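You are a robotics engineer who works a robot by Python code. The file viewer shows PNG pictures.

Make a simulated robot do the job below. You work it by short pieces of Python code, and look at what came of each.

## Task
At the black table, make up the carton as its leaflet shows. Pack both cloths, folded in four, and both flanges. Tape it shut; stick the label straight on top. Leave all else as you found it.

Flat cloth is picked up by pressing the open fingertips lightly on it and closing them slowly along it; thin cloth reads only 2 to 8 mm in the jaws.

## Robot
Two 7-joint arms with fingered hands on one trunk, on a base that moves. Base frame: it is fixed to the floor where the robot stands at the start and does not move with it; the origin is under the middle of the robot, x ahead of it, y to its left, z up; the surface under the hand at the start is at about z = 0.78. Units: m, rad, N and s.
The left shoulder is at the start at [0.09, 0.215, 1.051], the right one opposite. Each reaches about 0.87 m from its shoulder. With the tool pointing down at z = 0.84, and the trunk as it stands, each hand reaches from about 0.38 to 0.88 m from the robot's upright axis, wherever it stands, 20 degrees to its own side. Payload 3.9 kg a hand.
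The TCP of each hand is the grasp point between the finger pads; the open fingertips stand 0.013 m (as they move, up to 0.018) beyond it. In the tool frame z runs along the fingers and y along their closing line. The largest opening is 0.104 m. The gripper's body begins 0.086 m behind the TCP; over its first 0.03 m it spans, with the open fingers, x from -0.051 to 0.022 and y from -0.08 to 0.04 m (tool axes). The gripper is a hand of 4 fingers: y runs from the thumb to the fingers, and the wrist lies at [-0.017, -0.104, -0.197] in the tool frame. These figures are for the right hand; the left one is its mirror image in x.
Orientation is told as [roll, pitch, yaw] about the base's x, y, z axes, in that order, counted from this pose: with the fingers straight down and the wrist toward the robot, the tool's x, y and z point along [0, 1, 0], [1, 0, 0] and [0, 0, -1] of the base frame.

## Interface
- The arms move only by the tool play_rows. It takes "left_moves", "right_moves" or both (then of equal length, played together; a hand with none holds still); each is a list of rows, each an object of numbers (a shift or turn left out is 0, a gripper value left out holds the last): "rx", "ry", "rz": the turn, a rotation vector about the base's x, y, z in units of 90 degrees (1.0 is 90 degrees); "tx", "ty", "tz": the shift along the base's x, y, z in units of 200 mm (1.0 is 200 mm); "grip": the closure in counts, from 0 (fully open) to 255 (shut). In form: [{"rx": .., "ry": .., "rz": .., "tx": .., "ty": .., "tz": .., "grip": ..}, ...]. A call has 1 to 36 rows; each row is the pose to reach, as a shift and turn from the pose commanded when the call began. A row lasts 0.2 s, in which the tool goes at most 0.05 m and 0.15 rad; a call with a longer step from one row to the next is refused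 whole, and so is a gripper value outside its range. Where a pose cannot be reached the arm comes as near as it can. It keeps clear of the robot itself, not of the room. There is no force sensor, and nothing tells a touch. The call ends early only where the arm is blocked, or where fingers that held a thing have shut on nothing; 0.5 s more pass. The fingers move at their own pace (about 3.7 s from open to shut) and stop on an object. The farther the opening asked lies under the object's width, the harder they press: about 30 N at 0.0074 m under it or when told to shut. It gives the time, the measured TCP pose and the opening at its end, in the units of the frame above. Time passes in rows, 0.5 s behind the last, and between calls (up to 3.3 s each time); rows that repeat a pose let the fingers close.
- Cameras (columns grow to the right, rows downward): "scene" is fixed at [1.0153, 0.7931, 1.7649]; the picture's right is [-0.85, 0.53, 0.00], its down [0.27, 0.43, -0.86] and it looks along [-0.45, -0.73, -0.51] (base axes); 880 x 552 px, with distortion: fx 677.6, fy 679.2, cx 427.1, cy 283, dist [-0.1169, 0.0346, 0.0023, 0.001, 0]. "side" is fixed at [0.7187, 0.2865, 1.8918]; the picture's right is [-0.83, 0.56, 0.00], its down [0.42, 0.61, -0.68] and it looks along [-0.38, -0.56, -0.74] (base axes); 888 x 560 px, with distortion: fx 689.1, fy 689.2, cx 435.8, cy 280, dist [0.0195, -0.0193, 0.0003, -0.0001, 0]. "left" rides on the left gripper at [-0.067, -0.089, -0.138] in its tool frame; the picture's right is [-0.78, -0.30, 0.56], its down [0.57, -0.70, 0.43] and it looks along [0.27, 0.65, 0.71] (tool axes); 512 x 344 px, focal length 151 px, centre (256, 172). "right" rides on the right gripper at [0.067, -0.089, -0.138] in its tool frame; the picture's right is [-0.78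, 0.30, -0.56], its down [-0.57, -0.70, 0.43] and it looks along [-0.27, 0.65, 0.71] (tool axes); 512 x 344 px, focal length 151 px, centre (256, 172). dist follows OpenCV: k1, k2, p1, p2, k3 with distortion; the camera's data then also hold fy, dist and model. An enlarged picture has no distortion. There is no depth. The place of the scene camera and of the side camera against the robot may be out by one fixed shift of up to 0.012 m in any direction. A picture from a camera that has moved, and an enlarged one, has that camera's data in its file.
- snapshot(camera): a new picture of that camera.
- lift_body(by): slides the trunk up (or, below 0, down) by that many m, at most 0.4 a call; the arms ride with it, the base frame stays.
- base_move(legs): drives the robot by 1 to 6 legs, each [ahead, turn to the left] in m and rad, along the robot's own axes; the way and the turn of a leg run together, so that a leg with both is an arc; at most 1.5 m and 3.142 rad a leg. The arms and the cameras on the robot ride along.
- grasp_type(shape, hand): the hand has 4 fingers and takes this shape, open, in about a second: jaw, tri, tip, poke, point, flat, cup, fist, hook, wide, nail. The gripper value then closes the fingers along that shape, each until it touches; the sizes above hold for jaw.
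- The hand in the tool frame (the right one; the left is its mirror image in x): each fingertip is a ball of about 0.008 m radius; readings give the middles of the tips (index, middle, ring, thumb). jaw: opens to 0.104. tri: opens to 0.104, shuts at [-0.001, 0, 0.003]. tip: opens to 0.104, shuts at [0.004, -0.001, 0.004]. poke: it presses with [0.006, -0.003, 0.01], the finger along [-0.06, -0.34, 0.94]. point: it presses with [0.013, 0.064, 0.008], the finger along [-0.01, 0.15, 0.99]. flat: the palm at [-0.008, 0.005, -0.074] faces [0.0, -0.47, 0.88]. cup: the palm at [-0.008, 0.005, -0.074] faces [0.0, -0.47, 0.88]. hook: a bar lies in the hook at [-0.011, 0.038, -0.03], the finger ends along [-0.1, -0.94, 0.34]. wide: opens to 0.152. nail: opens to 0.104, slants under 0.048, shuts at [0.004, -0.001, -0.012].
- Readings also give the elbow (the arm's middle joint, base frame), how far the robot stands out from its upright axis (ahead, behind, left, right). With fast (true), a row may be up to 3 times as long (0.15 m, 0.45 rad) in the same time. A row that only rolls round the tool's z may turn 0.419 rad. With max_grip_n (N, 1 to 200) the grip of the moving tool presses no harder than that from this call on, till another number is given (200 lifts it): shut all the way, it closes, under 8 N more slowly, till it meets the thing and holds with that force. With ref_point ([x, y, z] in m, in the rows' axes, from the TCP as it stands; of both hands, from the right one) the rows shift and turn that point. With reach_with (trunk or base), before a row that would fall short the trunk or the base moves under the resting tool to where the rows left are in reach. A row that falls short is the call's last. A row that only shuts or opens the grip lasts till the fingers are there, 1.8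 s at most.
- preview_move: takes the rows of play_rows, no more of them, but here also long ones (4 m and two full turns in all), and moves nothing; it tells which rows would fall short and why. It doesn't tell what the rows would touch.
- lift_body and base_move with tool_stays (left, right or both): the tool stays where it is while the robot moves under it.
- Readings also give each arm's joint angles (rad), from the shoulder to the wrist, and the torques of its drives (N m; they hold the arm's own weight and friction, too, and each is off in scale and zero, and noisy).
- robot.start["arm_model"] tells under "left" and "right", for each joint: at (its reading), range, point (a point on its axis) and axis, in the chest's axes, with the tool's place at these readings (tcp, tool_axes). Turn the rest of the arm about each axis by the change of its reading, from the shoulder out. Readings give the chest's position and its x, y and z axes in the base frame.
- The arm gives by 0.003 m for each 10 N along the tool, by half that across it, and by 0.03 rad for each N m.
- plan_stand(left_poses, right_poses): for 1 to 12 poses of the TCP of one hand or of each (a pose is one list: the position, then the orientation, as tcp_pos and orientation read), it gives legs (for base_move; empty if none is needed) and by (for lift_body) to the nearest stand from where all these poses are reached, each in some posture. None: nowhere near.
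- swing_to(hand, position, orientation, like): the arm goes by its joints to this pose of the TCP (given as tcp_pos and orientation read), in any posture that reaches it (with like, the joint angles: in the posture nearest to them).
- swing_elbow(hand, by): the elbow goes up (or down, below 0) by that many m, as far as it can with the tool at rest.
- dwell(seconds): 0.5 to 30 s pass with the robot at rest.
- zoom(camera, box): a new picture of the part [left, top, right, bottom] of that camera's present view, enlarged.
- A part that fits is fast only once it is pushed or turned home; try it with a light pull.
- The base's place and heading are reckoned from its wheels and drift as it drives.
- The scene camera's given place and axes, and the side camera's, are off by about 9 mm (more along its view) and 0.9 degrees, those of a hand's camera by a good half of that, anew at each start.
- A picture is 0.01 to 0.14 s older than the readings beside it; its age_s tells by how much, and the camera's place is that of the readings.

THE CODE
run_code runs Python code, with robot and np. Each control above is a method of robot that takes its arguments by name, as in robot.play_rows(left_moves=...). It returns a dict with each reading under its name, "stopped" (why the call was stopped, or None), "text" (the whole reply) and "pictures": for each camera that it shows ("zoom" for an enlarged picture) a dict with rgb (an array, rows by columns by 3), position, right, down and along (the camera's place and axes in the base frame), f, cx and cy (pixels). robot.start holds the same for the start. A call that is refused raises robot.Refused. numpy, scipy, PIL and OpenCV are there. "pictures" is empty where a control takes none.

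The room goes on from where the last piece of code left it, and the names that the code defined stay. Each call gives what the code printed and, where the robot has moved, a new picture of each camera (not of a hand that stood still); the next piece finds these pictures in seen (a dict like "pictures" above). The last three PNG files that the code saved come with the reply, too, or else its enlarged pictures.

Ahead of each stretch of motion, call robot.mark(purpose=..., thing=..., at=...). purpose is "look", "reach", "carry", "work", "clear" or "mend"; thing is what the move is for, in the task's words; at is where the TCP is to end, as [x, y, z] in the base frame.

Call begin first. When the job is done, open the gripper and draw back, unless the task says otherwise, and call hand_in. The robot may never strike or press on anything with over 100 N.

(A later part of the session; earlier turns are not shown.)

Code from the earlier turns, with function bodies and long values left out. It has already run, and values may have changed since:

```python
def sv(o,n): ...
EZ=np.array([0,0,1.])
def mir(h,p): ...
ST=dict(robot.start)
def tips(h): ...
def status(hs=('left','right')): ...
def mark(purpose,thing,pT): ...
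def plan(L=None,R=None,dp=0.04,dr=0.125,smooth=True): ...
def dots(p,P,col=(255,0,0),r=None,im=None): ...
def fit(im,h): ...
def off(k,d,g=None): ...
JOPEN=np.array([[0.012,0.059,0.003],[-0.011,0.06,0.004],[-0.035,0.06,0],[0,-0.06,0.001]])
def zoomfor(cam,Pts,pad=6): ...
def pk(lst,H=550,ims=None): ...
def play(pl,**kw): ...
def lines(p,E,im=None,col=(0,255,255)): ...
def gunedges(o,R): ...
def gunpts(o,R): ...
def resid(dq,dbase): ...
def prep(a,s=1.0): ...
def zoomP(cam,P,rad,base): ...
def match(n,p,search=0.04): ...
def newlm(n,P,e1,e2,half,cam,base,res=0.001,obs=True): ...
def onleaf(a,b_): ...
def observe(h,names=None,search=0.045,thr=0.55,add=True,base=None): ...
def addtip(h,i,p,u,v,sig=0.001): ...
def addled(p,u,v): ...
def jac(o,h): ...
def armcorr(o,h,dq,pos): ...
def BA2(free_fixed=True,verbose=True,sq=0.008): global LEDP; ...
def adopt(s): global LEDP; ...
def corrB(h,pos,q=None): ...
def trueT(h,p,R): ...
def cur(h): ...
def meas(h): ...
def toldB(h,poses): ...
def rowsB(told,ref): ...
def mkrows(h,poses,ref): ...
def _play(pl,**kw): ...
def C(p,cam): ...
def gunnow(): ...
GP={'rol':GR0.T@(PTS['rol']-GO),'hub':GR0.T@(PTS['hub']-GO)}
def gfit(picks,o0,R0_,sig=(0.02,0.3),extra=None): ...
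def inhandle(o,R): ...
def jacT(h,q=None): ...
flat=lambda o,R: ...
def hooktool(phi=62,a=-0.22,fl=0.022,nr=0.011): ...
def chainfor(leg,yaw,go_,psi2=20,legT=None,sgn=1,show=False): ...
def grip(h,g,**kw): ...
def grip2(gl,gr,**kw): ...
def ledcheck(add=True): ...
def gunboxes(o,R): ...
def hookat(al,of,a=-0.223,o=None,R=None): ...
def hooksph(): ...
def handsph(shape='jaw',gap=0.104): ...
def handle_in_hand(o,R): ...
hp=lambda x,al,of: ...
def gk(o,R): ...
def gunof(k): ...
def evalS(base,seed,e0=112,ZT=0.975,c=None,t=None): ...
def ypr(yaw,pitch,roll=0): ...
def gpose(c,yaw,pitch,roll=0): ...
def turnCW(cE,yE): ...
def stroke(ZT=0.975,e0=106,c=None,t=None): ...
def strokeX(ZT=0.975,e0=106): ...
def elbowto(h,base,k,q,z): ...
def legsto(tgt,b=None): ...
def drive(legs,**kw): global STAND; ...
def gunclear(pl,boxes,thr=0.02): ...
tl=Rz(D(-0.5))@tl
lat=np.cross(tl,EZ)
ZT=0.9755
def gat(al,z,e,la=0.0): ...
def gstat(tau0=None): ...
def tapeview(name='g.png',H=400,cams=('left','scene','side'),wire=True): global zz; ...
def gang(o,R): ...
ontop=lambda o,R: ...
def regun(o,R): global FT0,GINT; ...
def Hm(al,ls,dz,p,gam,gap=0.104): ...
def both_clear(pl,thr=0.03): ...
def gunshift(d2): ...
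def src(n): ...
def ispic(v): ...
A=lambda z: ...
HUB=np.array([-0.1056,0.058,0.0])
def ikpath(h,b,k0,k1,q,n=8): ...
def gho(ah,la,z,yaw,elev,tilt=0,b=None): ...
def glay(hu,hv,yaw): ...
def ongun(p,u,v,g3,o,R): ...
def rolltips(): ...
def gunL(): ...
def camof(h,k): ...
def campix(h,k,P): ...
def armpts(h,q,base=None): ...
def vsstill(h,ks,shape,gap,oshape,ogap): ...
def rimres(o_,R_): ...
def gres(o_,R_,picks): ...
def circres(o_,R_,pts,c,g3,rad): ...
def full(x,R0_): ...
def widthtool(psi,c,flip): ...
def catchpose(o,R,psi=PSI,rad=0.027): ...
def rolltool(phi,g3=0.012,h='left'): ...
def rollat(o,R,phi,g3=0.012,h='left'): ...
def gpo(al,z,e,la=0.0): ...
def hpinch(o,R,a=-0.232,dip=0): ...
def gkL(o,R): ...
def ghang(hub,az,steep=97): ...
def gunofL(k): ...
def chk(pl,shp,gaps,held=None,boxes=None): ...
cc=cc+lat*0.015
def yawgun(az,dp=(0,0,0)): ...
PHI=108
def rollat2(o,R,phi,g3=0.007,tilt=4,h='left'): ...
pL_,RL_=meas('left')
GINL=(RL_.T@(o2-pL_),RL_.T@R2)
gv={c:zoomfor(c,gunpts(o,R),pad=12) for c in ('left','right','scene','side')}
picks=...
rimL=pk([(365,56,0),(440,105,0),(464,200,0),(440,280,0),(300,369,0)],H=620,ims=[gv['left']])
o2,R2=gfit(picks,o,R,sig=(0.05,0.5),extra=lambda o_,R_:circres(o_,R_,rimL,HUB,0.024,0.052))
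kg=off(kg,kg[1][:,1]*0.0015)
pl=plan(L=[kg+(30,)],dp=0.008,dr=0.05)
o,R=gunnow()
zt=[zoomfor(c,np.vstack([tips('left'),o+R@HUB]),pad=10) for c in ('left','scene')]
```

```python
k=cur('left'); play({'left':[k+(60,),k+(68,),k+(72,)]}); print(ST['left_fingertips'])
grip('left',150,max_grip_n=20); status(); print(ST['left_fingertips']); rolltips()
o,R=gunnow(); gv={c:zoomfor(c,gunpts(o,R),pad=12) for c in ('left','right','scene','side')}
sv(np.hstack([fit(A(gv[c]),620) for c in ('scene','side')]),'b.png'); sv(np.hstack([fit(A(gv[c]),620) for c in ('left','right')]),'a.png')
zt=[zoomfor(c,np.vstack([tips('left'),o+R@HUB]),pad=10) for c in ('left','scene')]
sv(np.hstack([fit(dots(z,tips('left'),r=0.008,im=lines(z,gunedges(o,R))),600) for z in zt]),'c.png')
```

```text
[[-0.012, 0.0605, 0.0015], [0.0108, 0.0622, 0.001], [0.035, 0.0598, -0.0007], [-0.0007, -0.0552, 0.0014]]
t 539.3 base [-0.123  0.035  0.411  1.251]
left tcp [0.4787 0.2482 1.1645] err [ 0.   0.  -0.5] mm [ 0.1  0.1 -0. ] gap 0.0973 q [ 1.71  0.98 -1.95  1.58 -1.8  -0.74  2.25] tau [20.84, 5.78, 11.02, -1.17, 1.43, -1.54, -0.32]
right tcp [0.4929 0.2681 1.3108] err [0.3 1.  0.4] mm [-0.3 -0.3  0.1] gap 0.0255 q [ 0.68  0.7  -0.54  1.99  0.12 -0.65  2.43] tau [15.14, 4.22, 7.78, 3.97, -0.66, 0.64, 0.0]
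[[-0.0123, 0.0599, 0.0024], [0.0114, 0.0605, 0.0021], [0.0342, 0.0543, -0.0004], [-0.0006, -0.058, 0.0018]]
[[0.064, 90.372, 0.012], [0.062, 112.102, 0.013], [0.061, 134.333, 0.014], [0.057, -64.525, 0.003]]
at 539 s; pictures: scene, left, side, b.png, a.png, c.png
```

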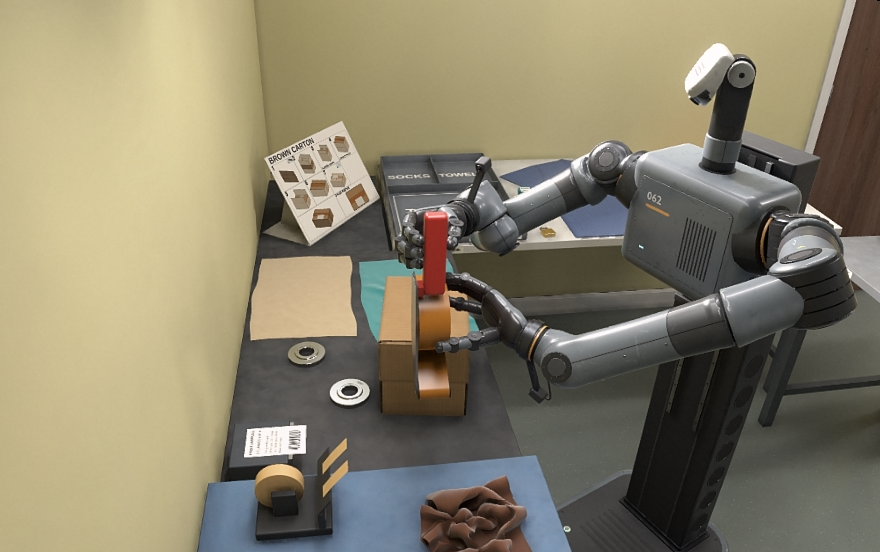

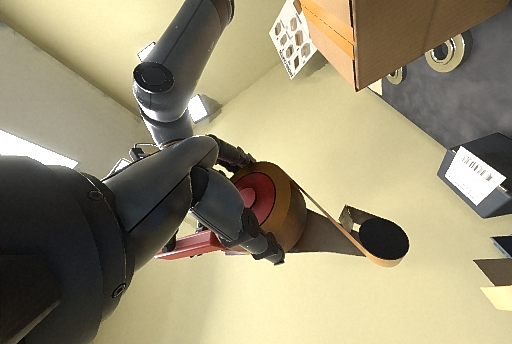

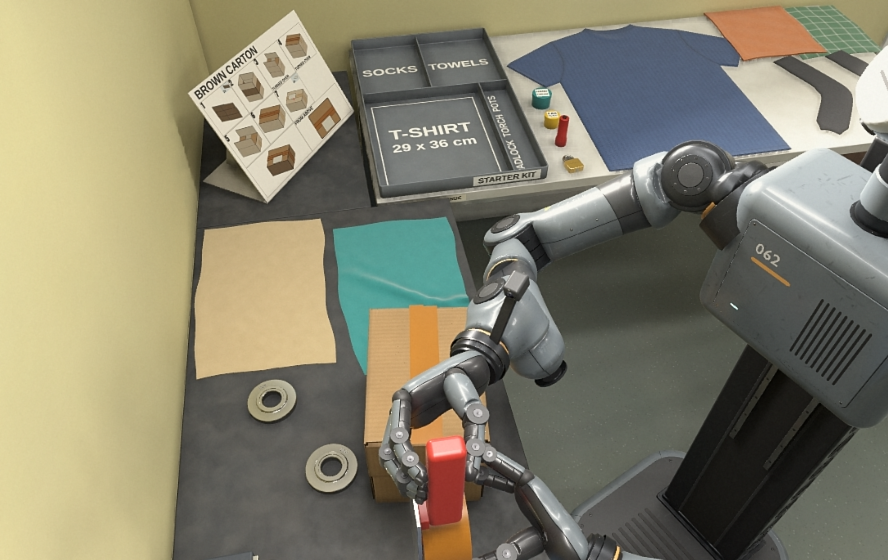

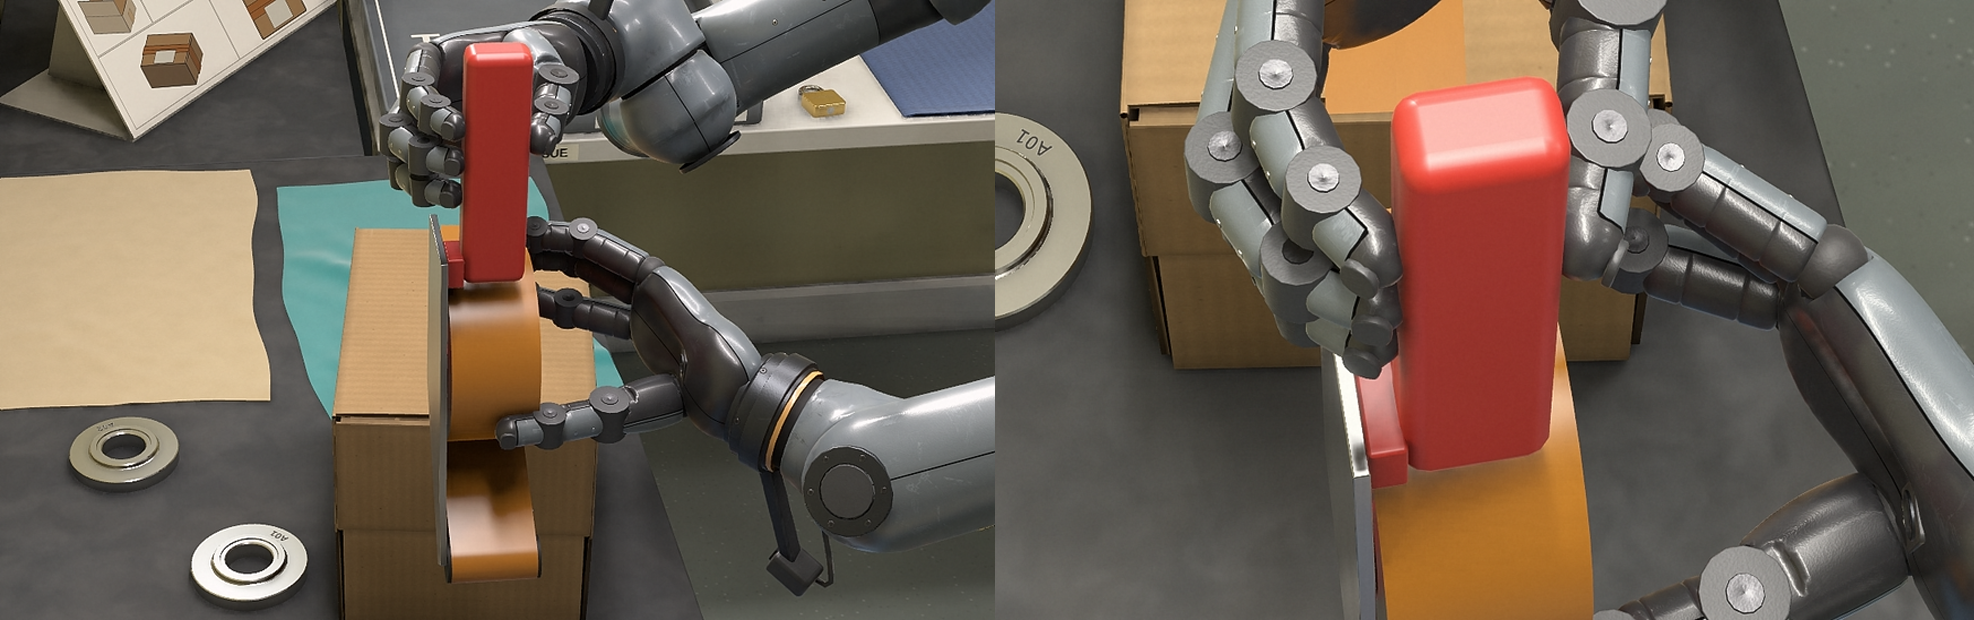

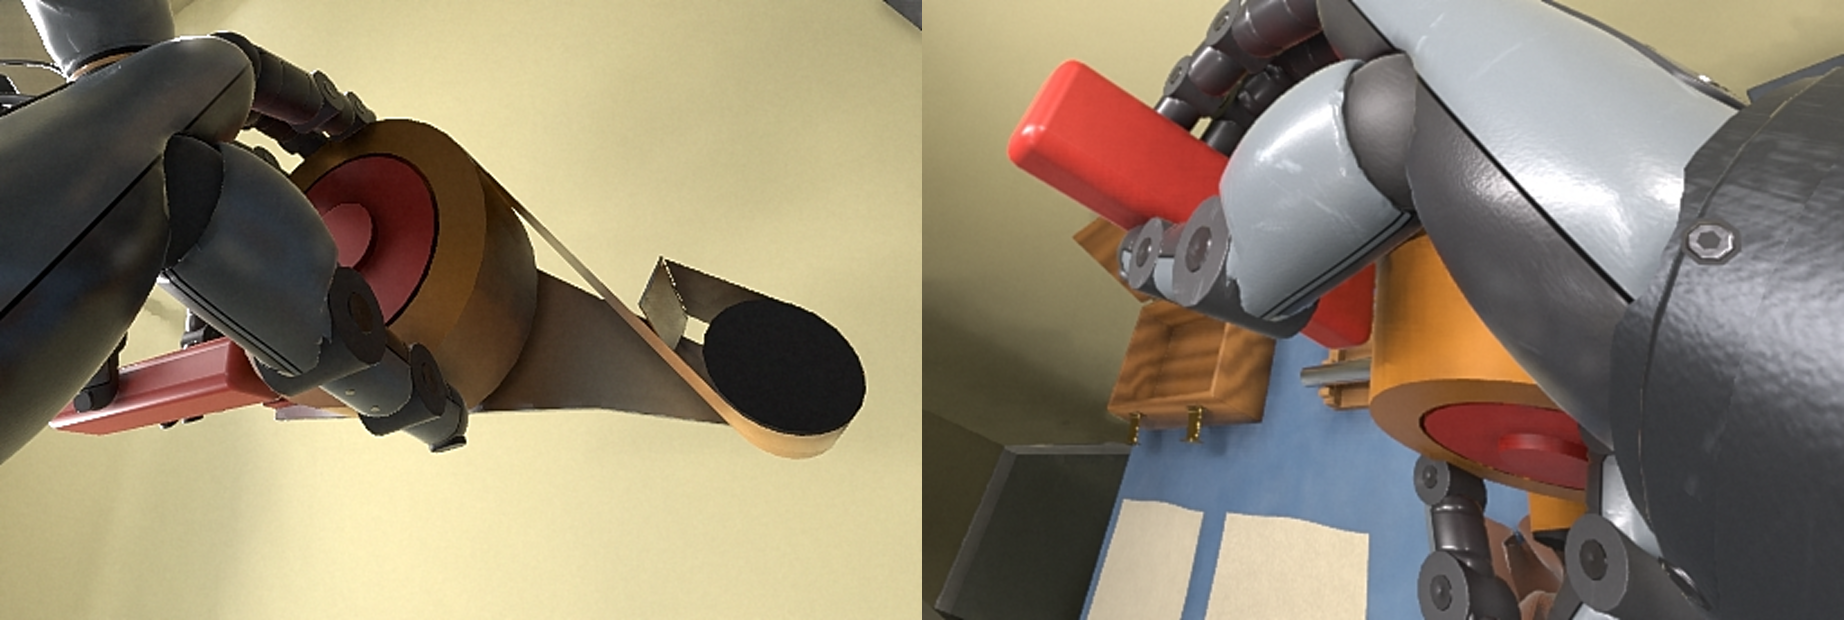

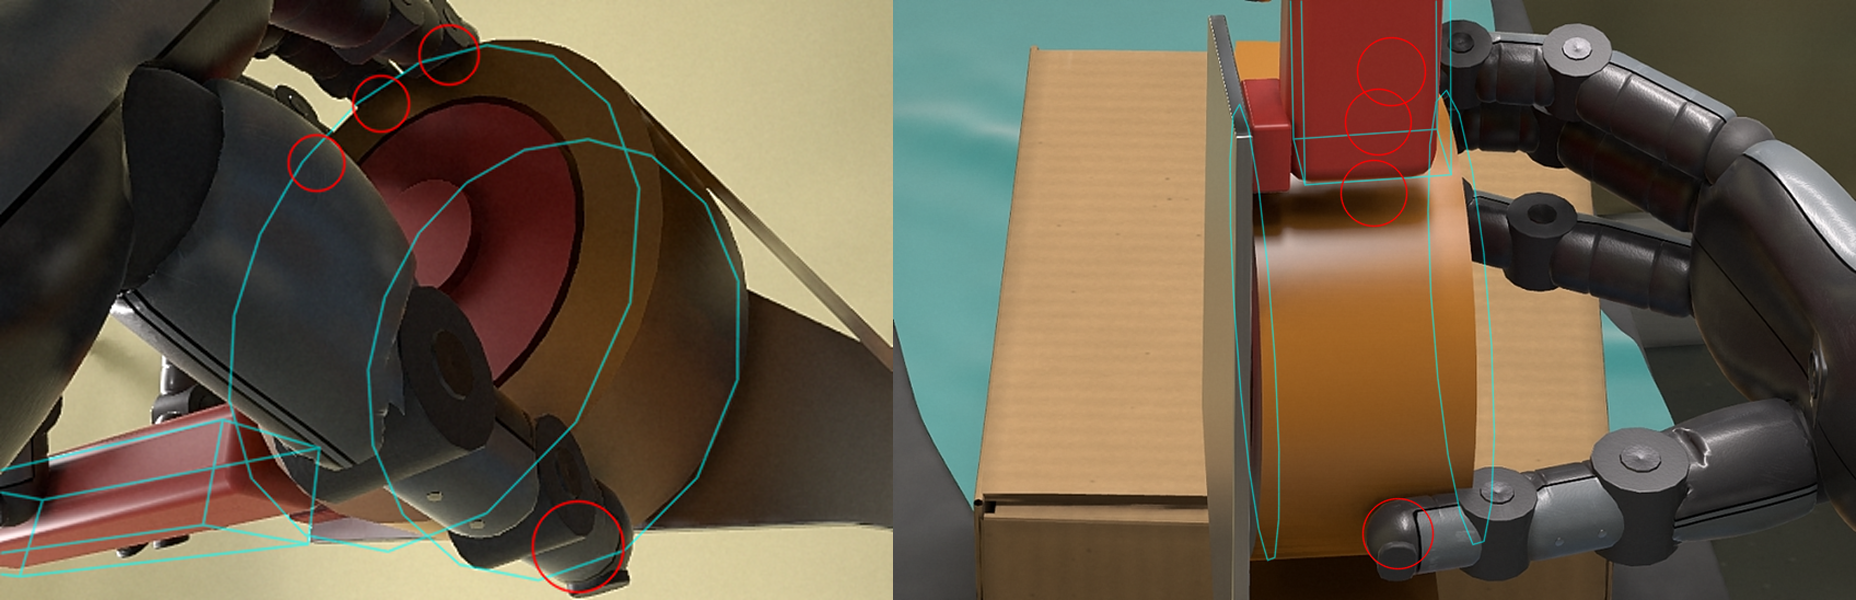

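```python
import time
status()
o,R=gunnow(); print(o,R)
Pz=np.array([o+R@GP[k] for k in GP])
print(GP)
gv=[zoomfor(c,Pz,pad=14) for c in ('left','right','scene','side')]
sv(np.hstack([fit(lines(z,gunedges(o,R)),620) for z in gv[2:]]),'a.png')
sv(np.hstack([fit(lines(z,gunedges(o,R)),560) for z in gv[:2]]),'b.png')
sv(np.hstack([fit(A(z),620) for z in gv[2:]]),'c.png')
```

```text
t 539.3 base [-0.123  0.035  0.411  1.251]
left tcp [0.4787 0.2482 1.1645] err [ 0.   0.  -0.5] mm [ 0.1  0.1 -0. ] gap 0.0973 q [ 1.71  0.98 -1.95  1.58 -1.8  -0.74  2.25] tau [20.84, 5.78, 11.02, -1.17, 1.43, -1.54, -0.32]
right tcp [0.4929 0.2681 1.3108] err [0.3 1.  0.4] mm [-0.3 -0.3  0.1] gap 0.0255 q [ 0.68  0.7  -0.54  1.99  0.12 -0.65  2.43] tau [15.14, 4.22, 7.78, 3.97, -0.66, 0.64, 0.0]
[0.4877 0.3169 1.0703] [[-0.0186 -0.0247 -0.9995]
 [ 0.0819 -0.9964  0.0231]
 [-0.9965 -0.0814  0.0206]]
{'rol': array([0.0001, 0.0003, 0.0277]), 'hub': array([-0.1056,  0.0577,  0.0296]), 'pT': array([-0.1782,  0.0699, -0.0295]), 'pL': array([-0.1799,  0.0138, -0.0264]), 'rolF': array([ 0.   ,  0.   , -0.022]), 'blade': array([-0.0119,  0.0266,  0.026 ]), 'tail': array([-0.29 ,  0.026,  0.   ])}
at 539 s; pictures: a.png, b.png, c.png
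```

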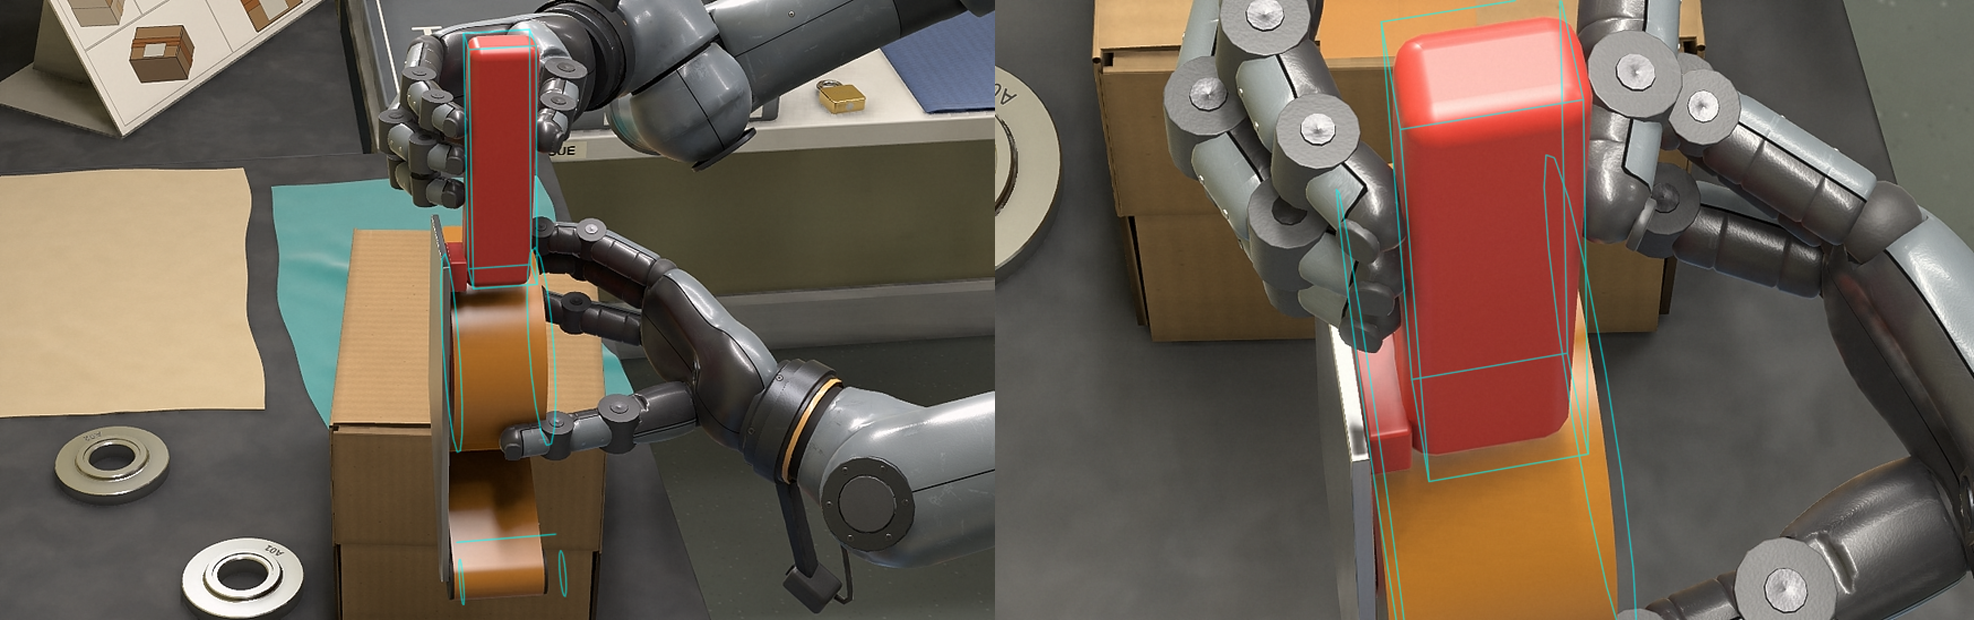

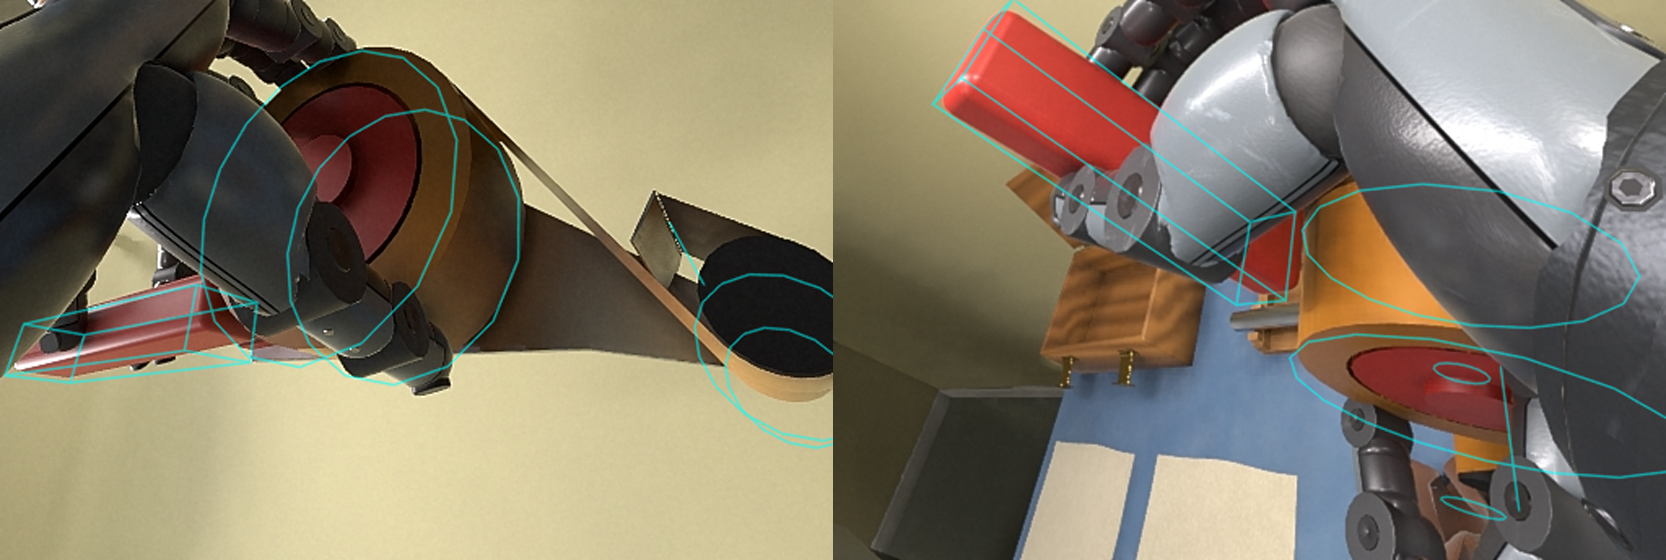

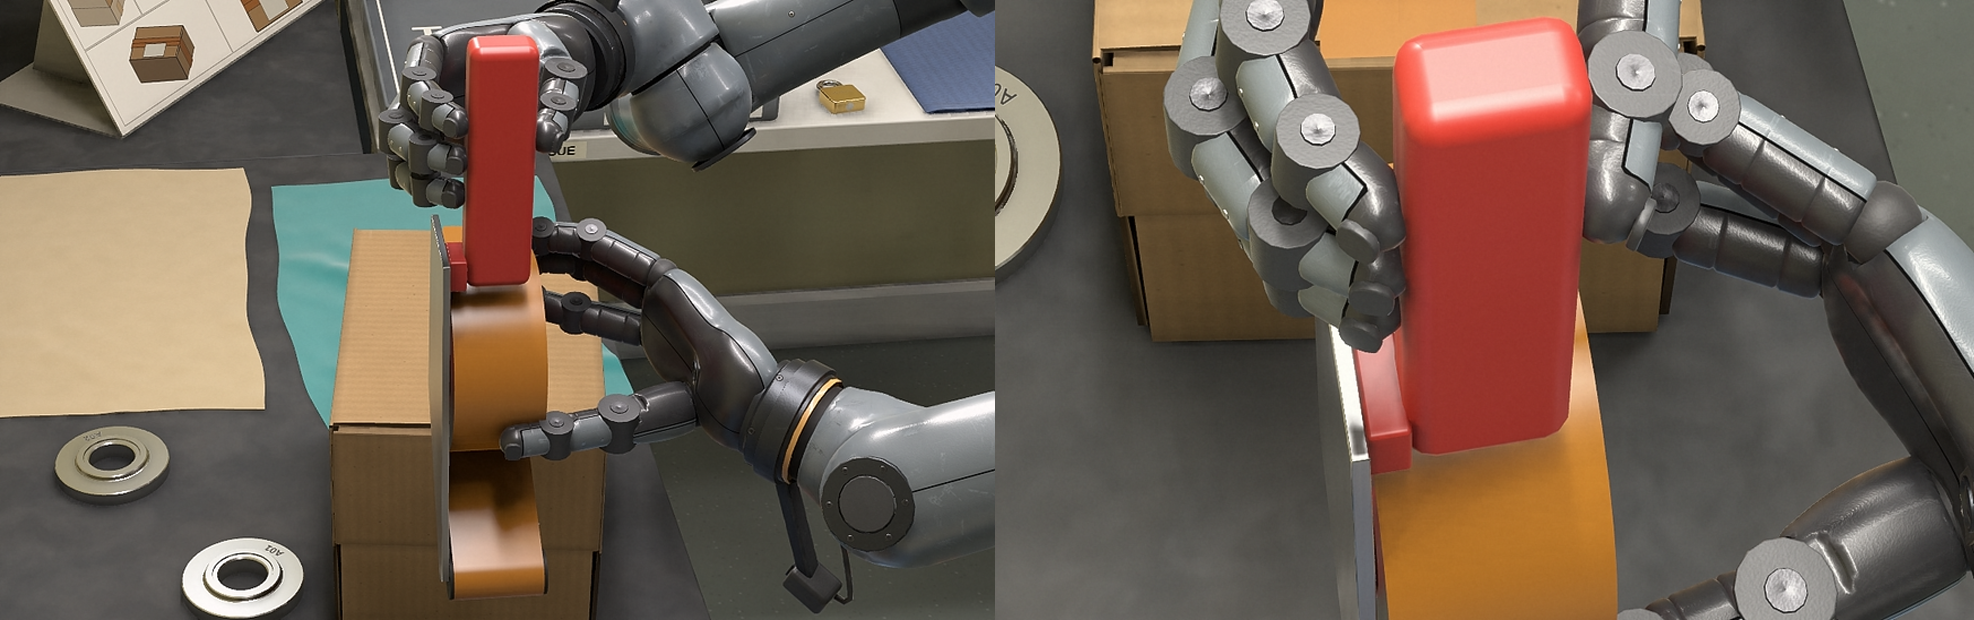

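```python
P1=pk([(498,50,'tail'),(1478,122,'tail'),(433,215,'pT'),(443,265,'pL'),(1358,476,'pL')],620,gv[2:])
P2=pk([(775,306,'rol'),(1468,403,'hub')],560,gv[:2])
o2,R2=gfit(P1+P2,o,R); print(o2,R2)
sv(np.hstack([fit(lines(z,gunedges(o2,R2)),620) for z in gv[2:]]),'a.png')
sv(np.hstack([fit(lines(z,gunedges(o2,R2)),660) for z in gv[:2]]),'b.png')
```

```text
res [ 0.5  0.9  1.  -1.3 -2.7  0.2  0.   1.5 -1.6 -0.5 -0.8 -0.4 -2.   1.6]
[0.4973 0.3079 1.0687] [[ 0.0062 -0.0498 -0.9987]
 [ 0.0187 -0.9986  0.0499]
 [-0.9998 -0.019  -0.0053]]
at 539 s; pictures: a.png, b.png
```

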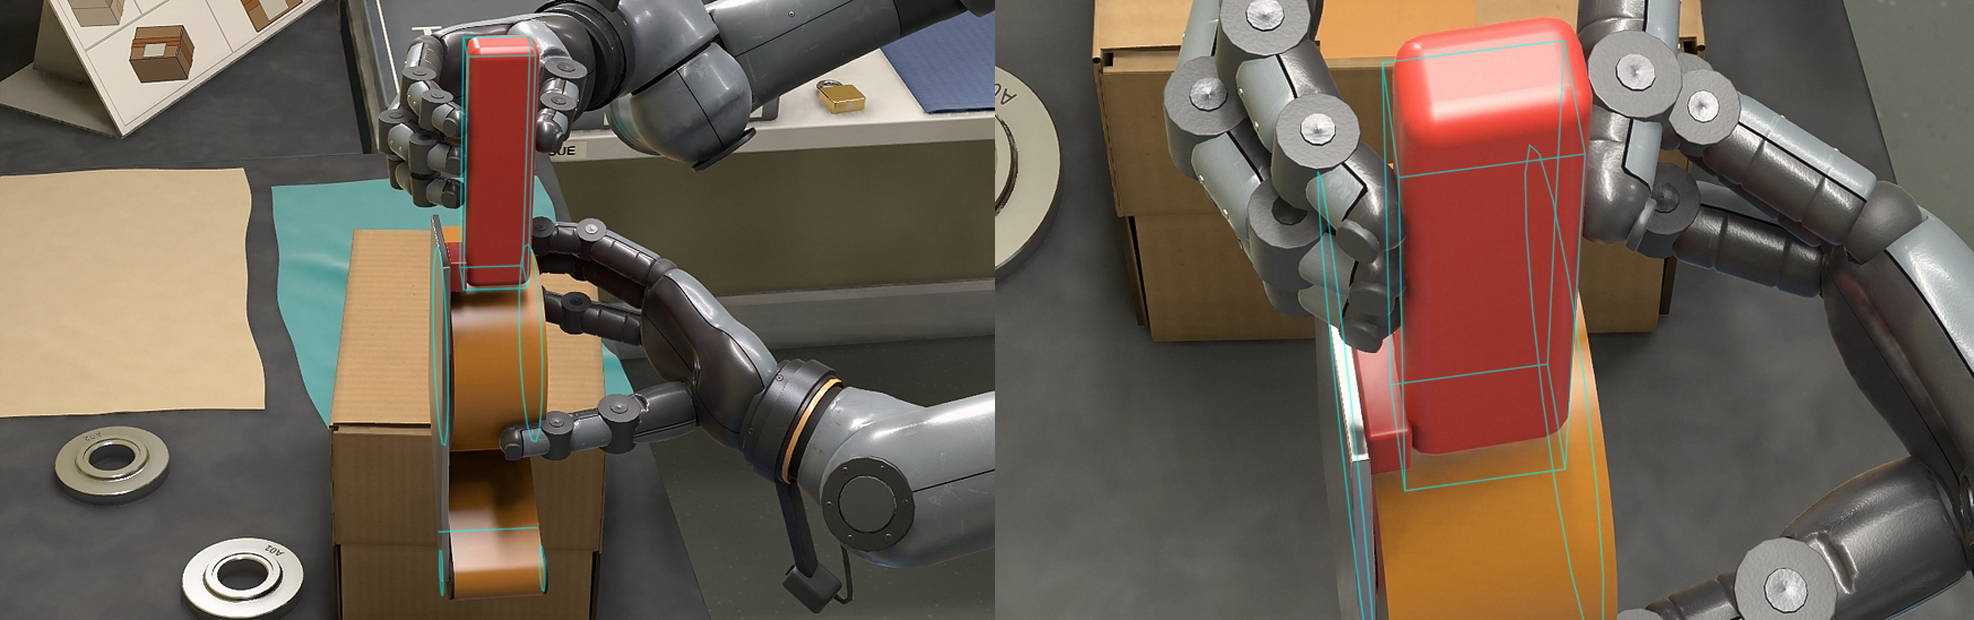

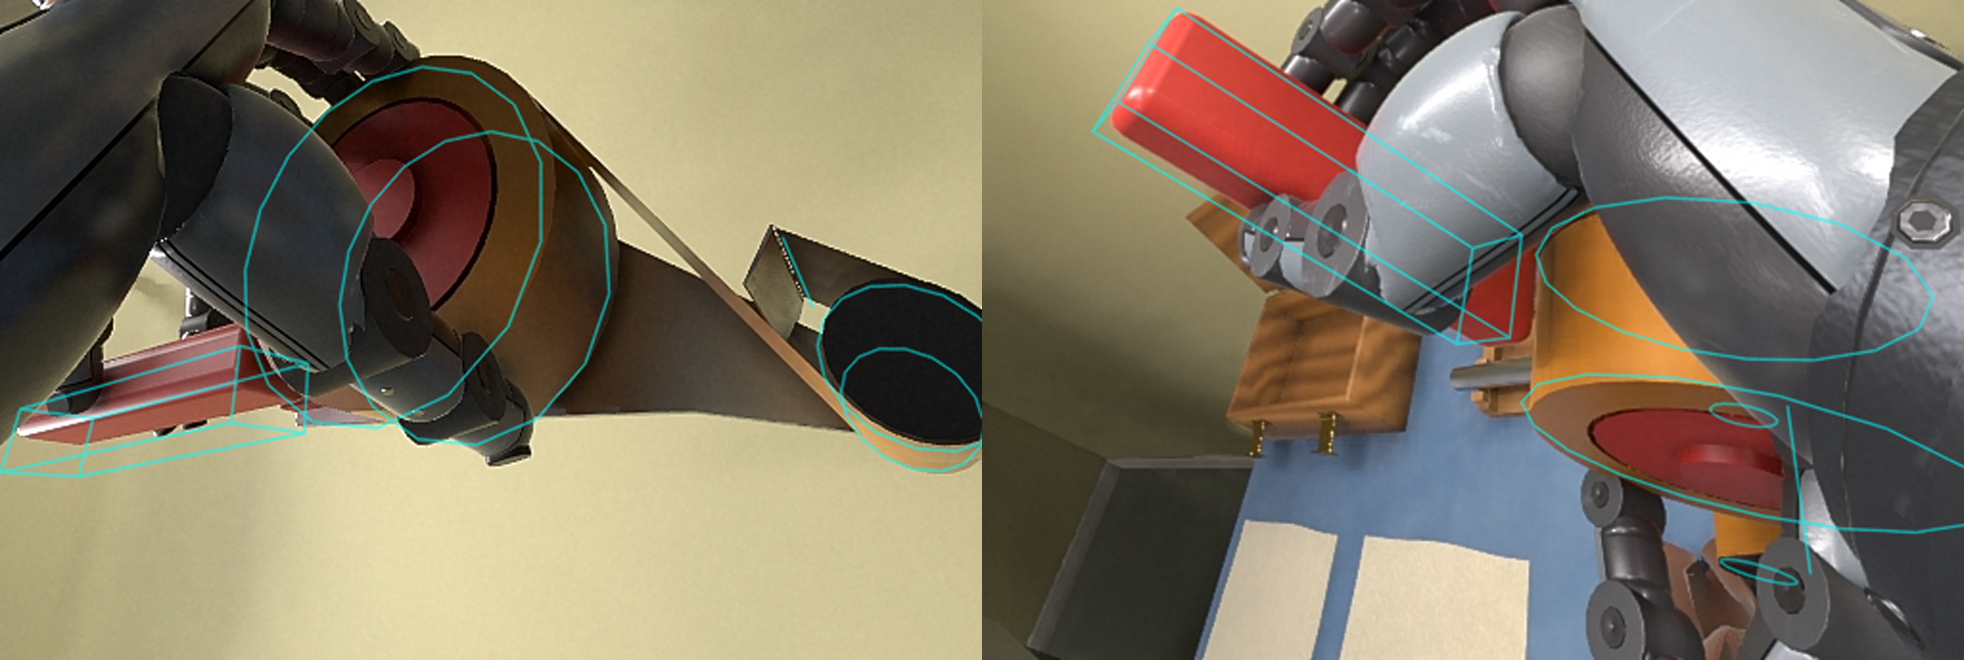

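```python
pL_,RL_=meas('left'); GINL=(RL_.T@(o2-pL_),RL_.T@R2)
print(GINL)
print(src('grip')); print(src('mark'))
mark('clear','tape gun',cur('right')[0])
grip('right',120)
status()
gv=[zoomfor(c,Pz,pad=14) for c in ('left','right','scene','side')]
o,R=gunL()
sv(np.hstack([fit(lines(z,gunedges(o,R)),620) for z in gv[2:]]),'a.png')
sv(np.hstack([fit(lines(z,gunedges(o,R)),660) for z in gv[:2]]),'b.png')
```

```text
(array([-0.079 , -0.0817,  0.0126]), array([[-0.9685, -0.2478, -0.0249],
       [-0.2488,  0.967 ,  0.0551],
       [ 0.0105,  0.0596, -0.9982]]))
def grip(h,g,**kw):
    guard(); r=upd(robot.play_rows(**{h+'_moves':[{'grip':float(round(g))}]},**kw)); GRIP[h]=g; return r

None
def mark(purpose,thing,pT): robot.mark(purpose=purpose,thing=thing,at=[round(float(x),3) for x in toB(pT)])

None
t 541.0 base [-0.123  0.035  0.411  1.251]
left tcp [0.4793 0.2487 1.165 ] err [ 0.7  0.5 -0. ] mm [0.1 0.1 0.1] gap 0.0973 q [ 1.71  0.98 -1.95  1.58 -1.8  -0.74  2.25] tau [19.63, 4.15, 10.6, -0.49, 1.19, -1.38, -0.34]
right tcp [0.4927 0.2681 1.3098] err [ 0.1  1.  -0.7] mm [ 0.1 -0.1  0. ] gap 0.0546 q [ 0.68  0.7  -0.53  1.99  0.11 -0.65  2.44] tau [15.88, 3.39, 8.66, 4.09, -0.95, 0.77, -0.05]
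at 541 s; pictures: scene, right, side, a.png, b.png
```

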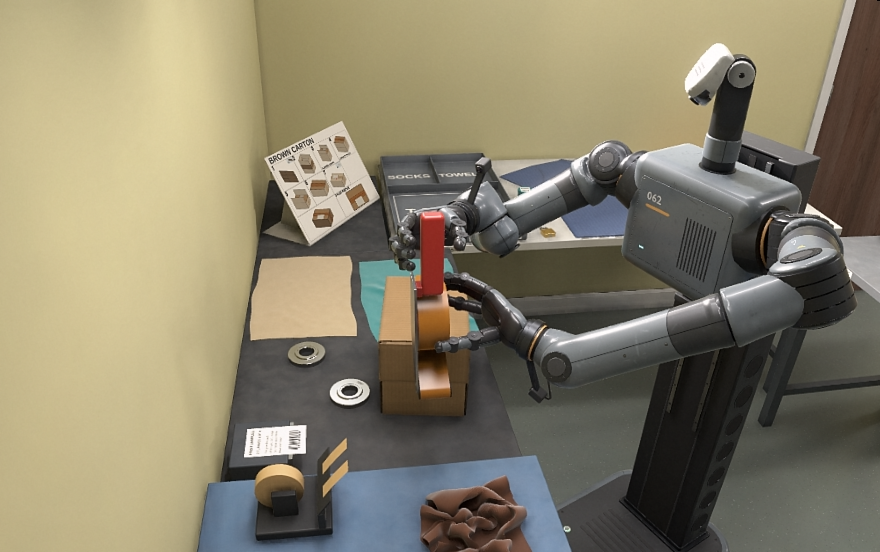

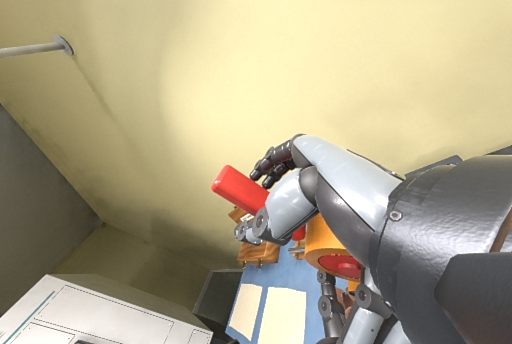

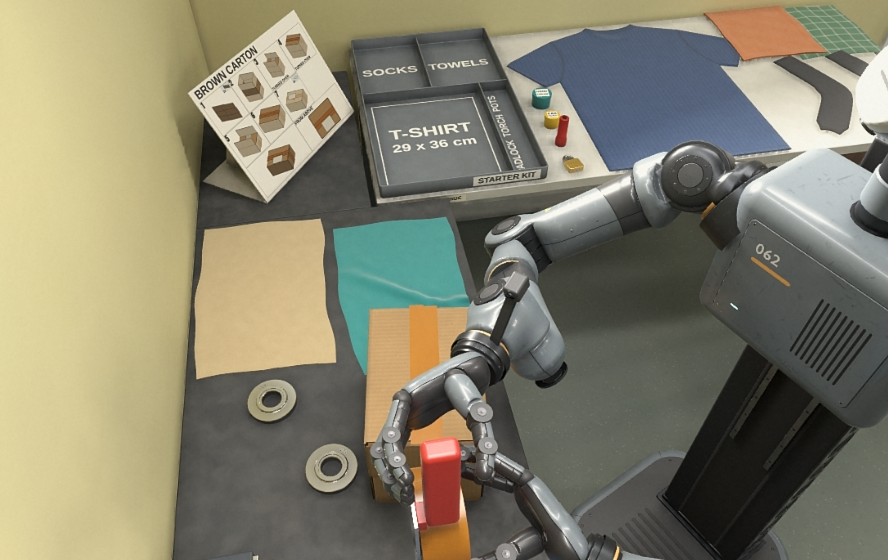

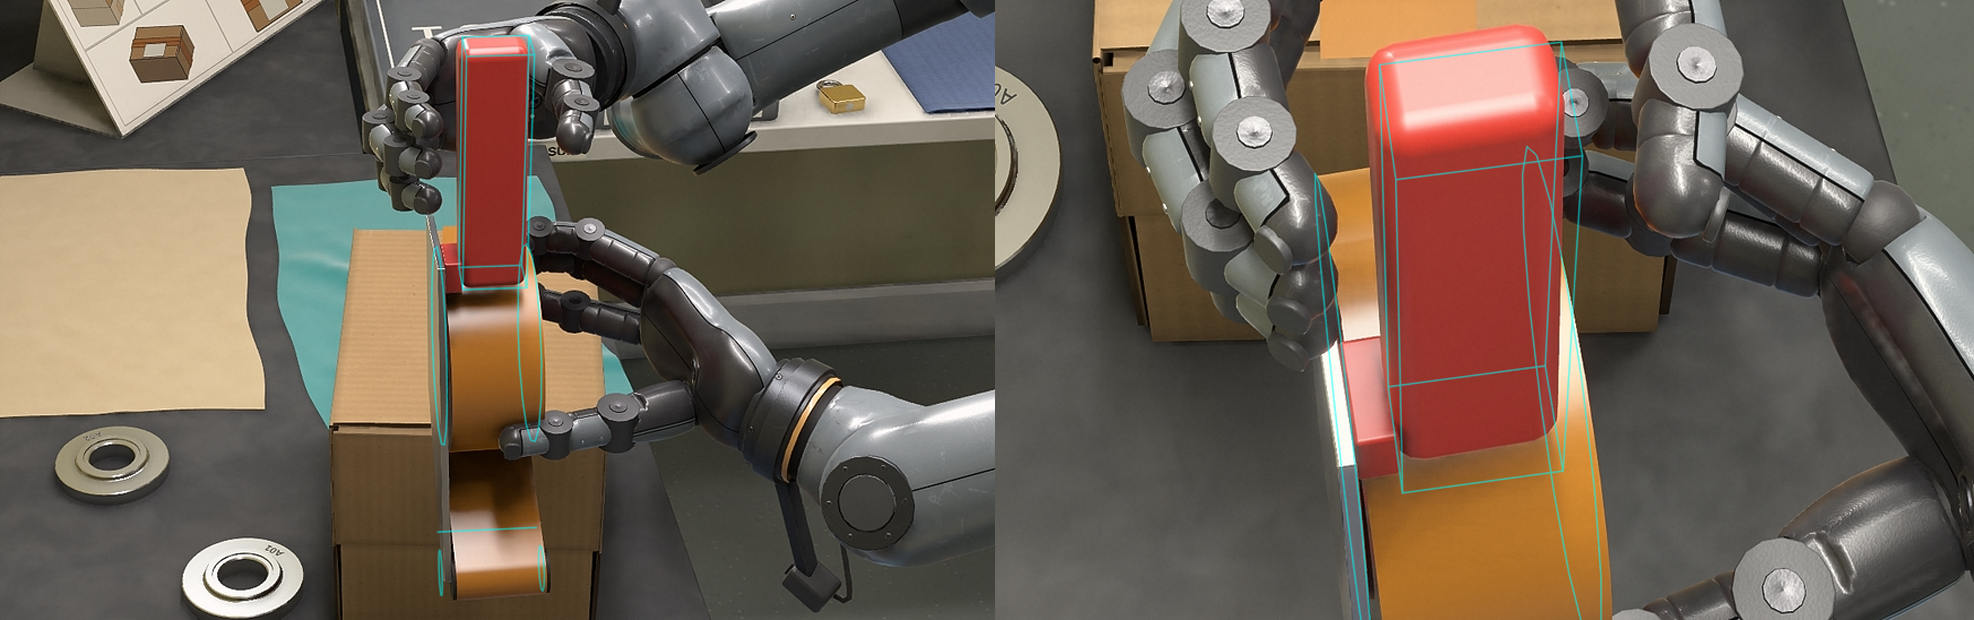

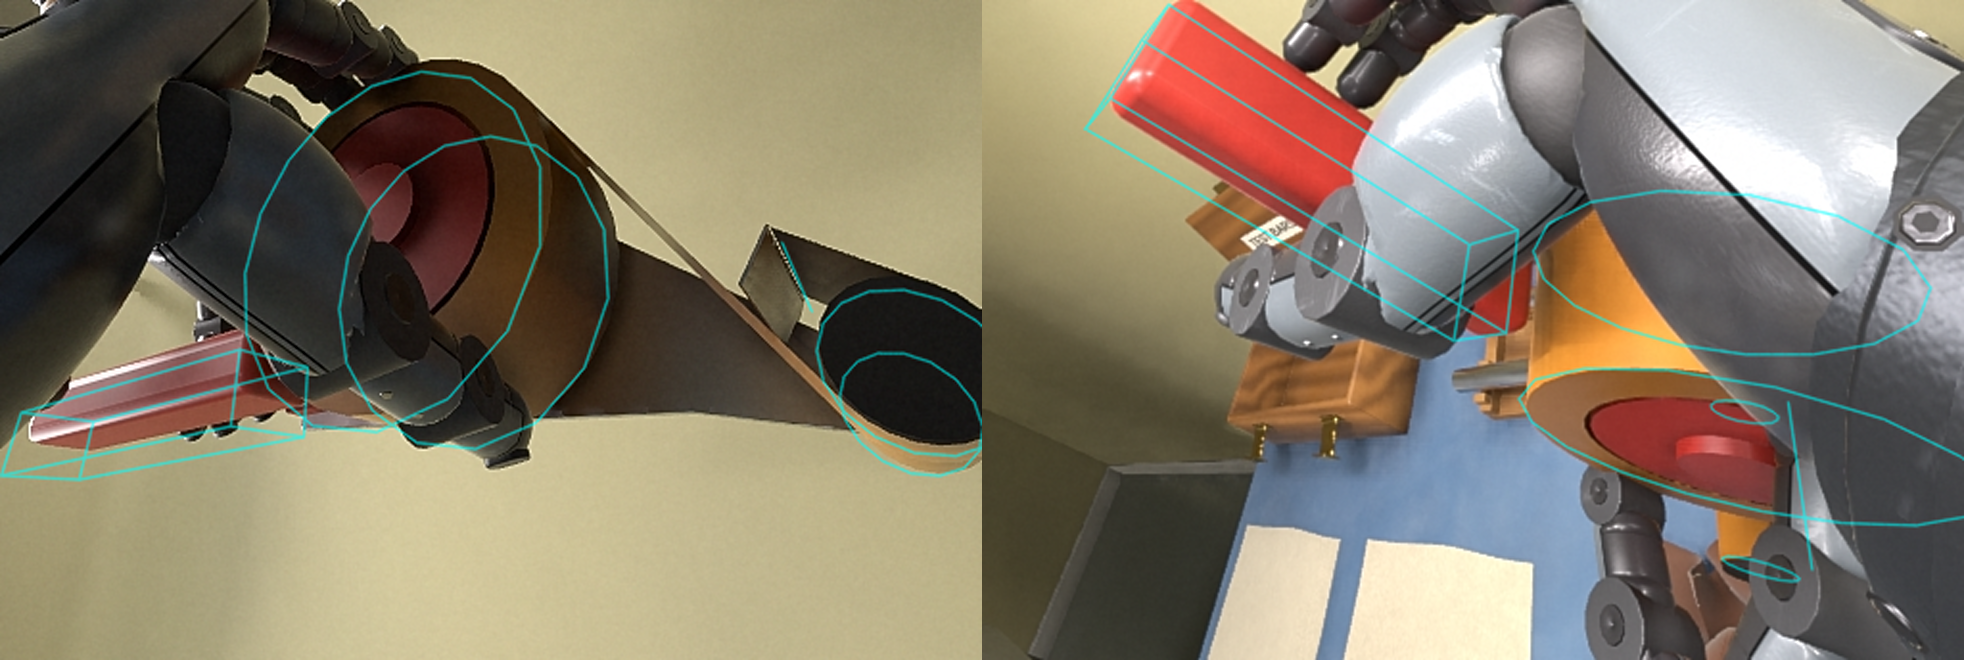

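```python
Pc=np.array([cc+tl*a+lat*b+EZ*z for a in(-0.132,0.132) for b in(-0.094,0.094) for z in (0.78,ZT)])
zs=zoomfor('scene',Pc,pad=10); zd=zoomfor('side',Pc,pad=10)
def boxedges(cc,tl,lat,z0=0.78,z1=None,a=0.1317,b=0.0935):
    z1=ZT if z1 is None else z1
    c=[cc+tl*x+lat*y for x,y in((-a,-b),(a,-b),(a,b),(-a,b))]; E=[]
    for i in range(4):
        E+=[(c[i]+EZ*z1,c[(i+1)%4]+EZ*z1),(c[i]+EZ*z0,c[(i+1)%4]+EZ*z0),(c[i]+EZ*z0,c[i]+EZ*z1)]
    return E
sv(np.hstack([fit(lines(z,boxedges(cc,tl,lat)),900) for z in (zs,zd)]),'a.png')
sv(np.hstack([fit(A(z),900) for z in (zs,zd)]),'b.png')
```

```text
at 541 s; pictures: none, as the robot has not moved
```

```python
import inspect
sv(np.hstack([fit(lines(z,boxedges(cc,tl,lat)),900) for z in (zd,)]),'a.png')
sv(np.hstack([fit(A(z),900) for z in (zd,)]),'b.png')
sv(np.hstack([fit(lines(z,boxedges(cc,tl,lat)),900) for z in (zs,)]),'c.png')
```

```text
at 541 s; pictures: a.png, b.png, c.png
```

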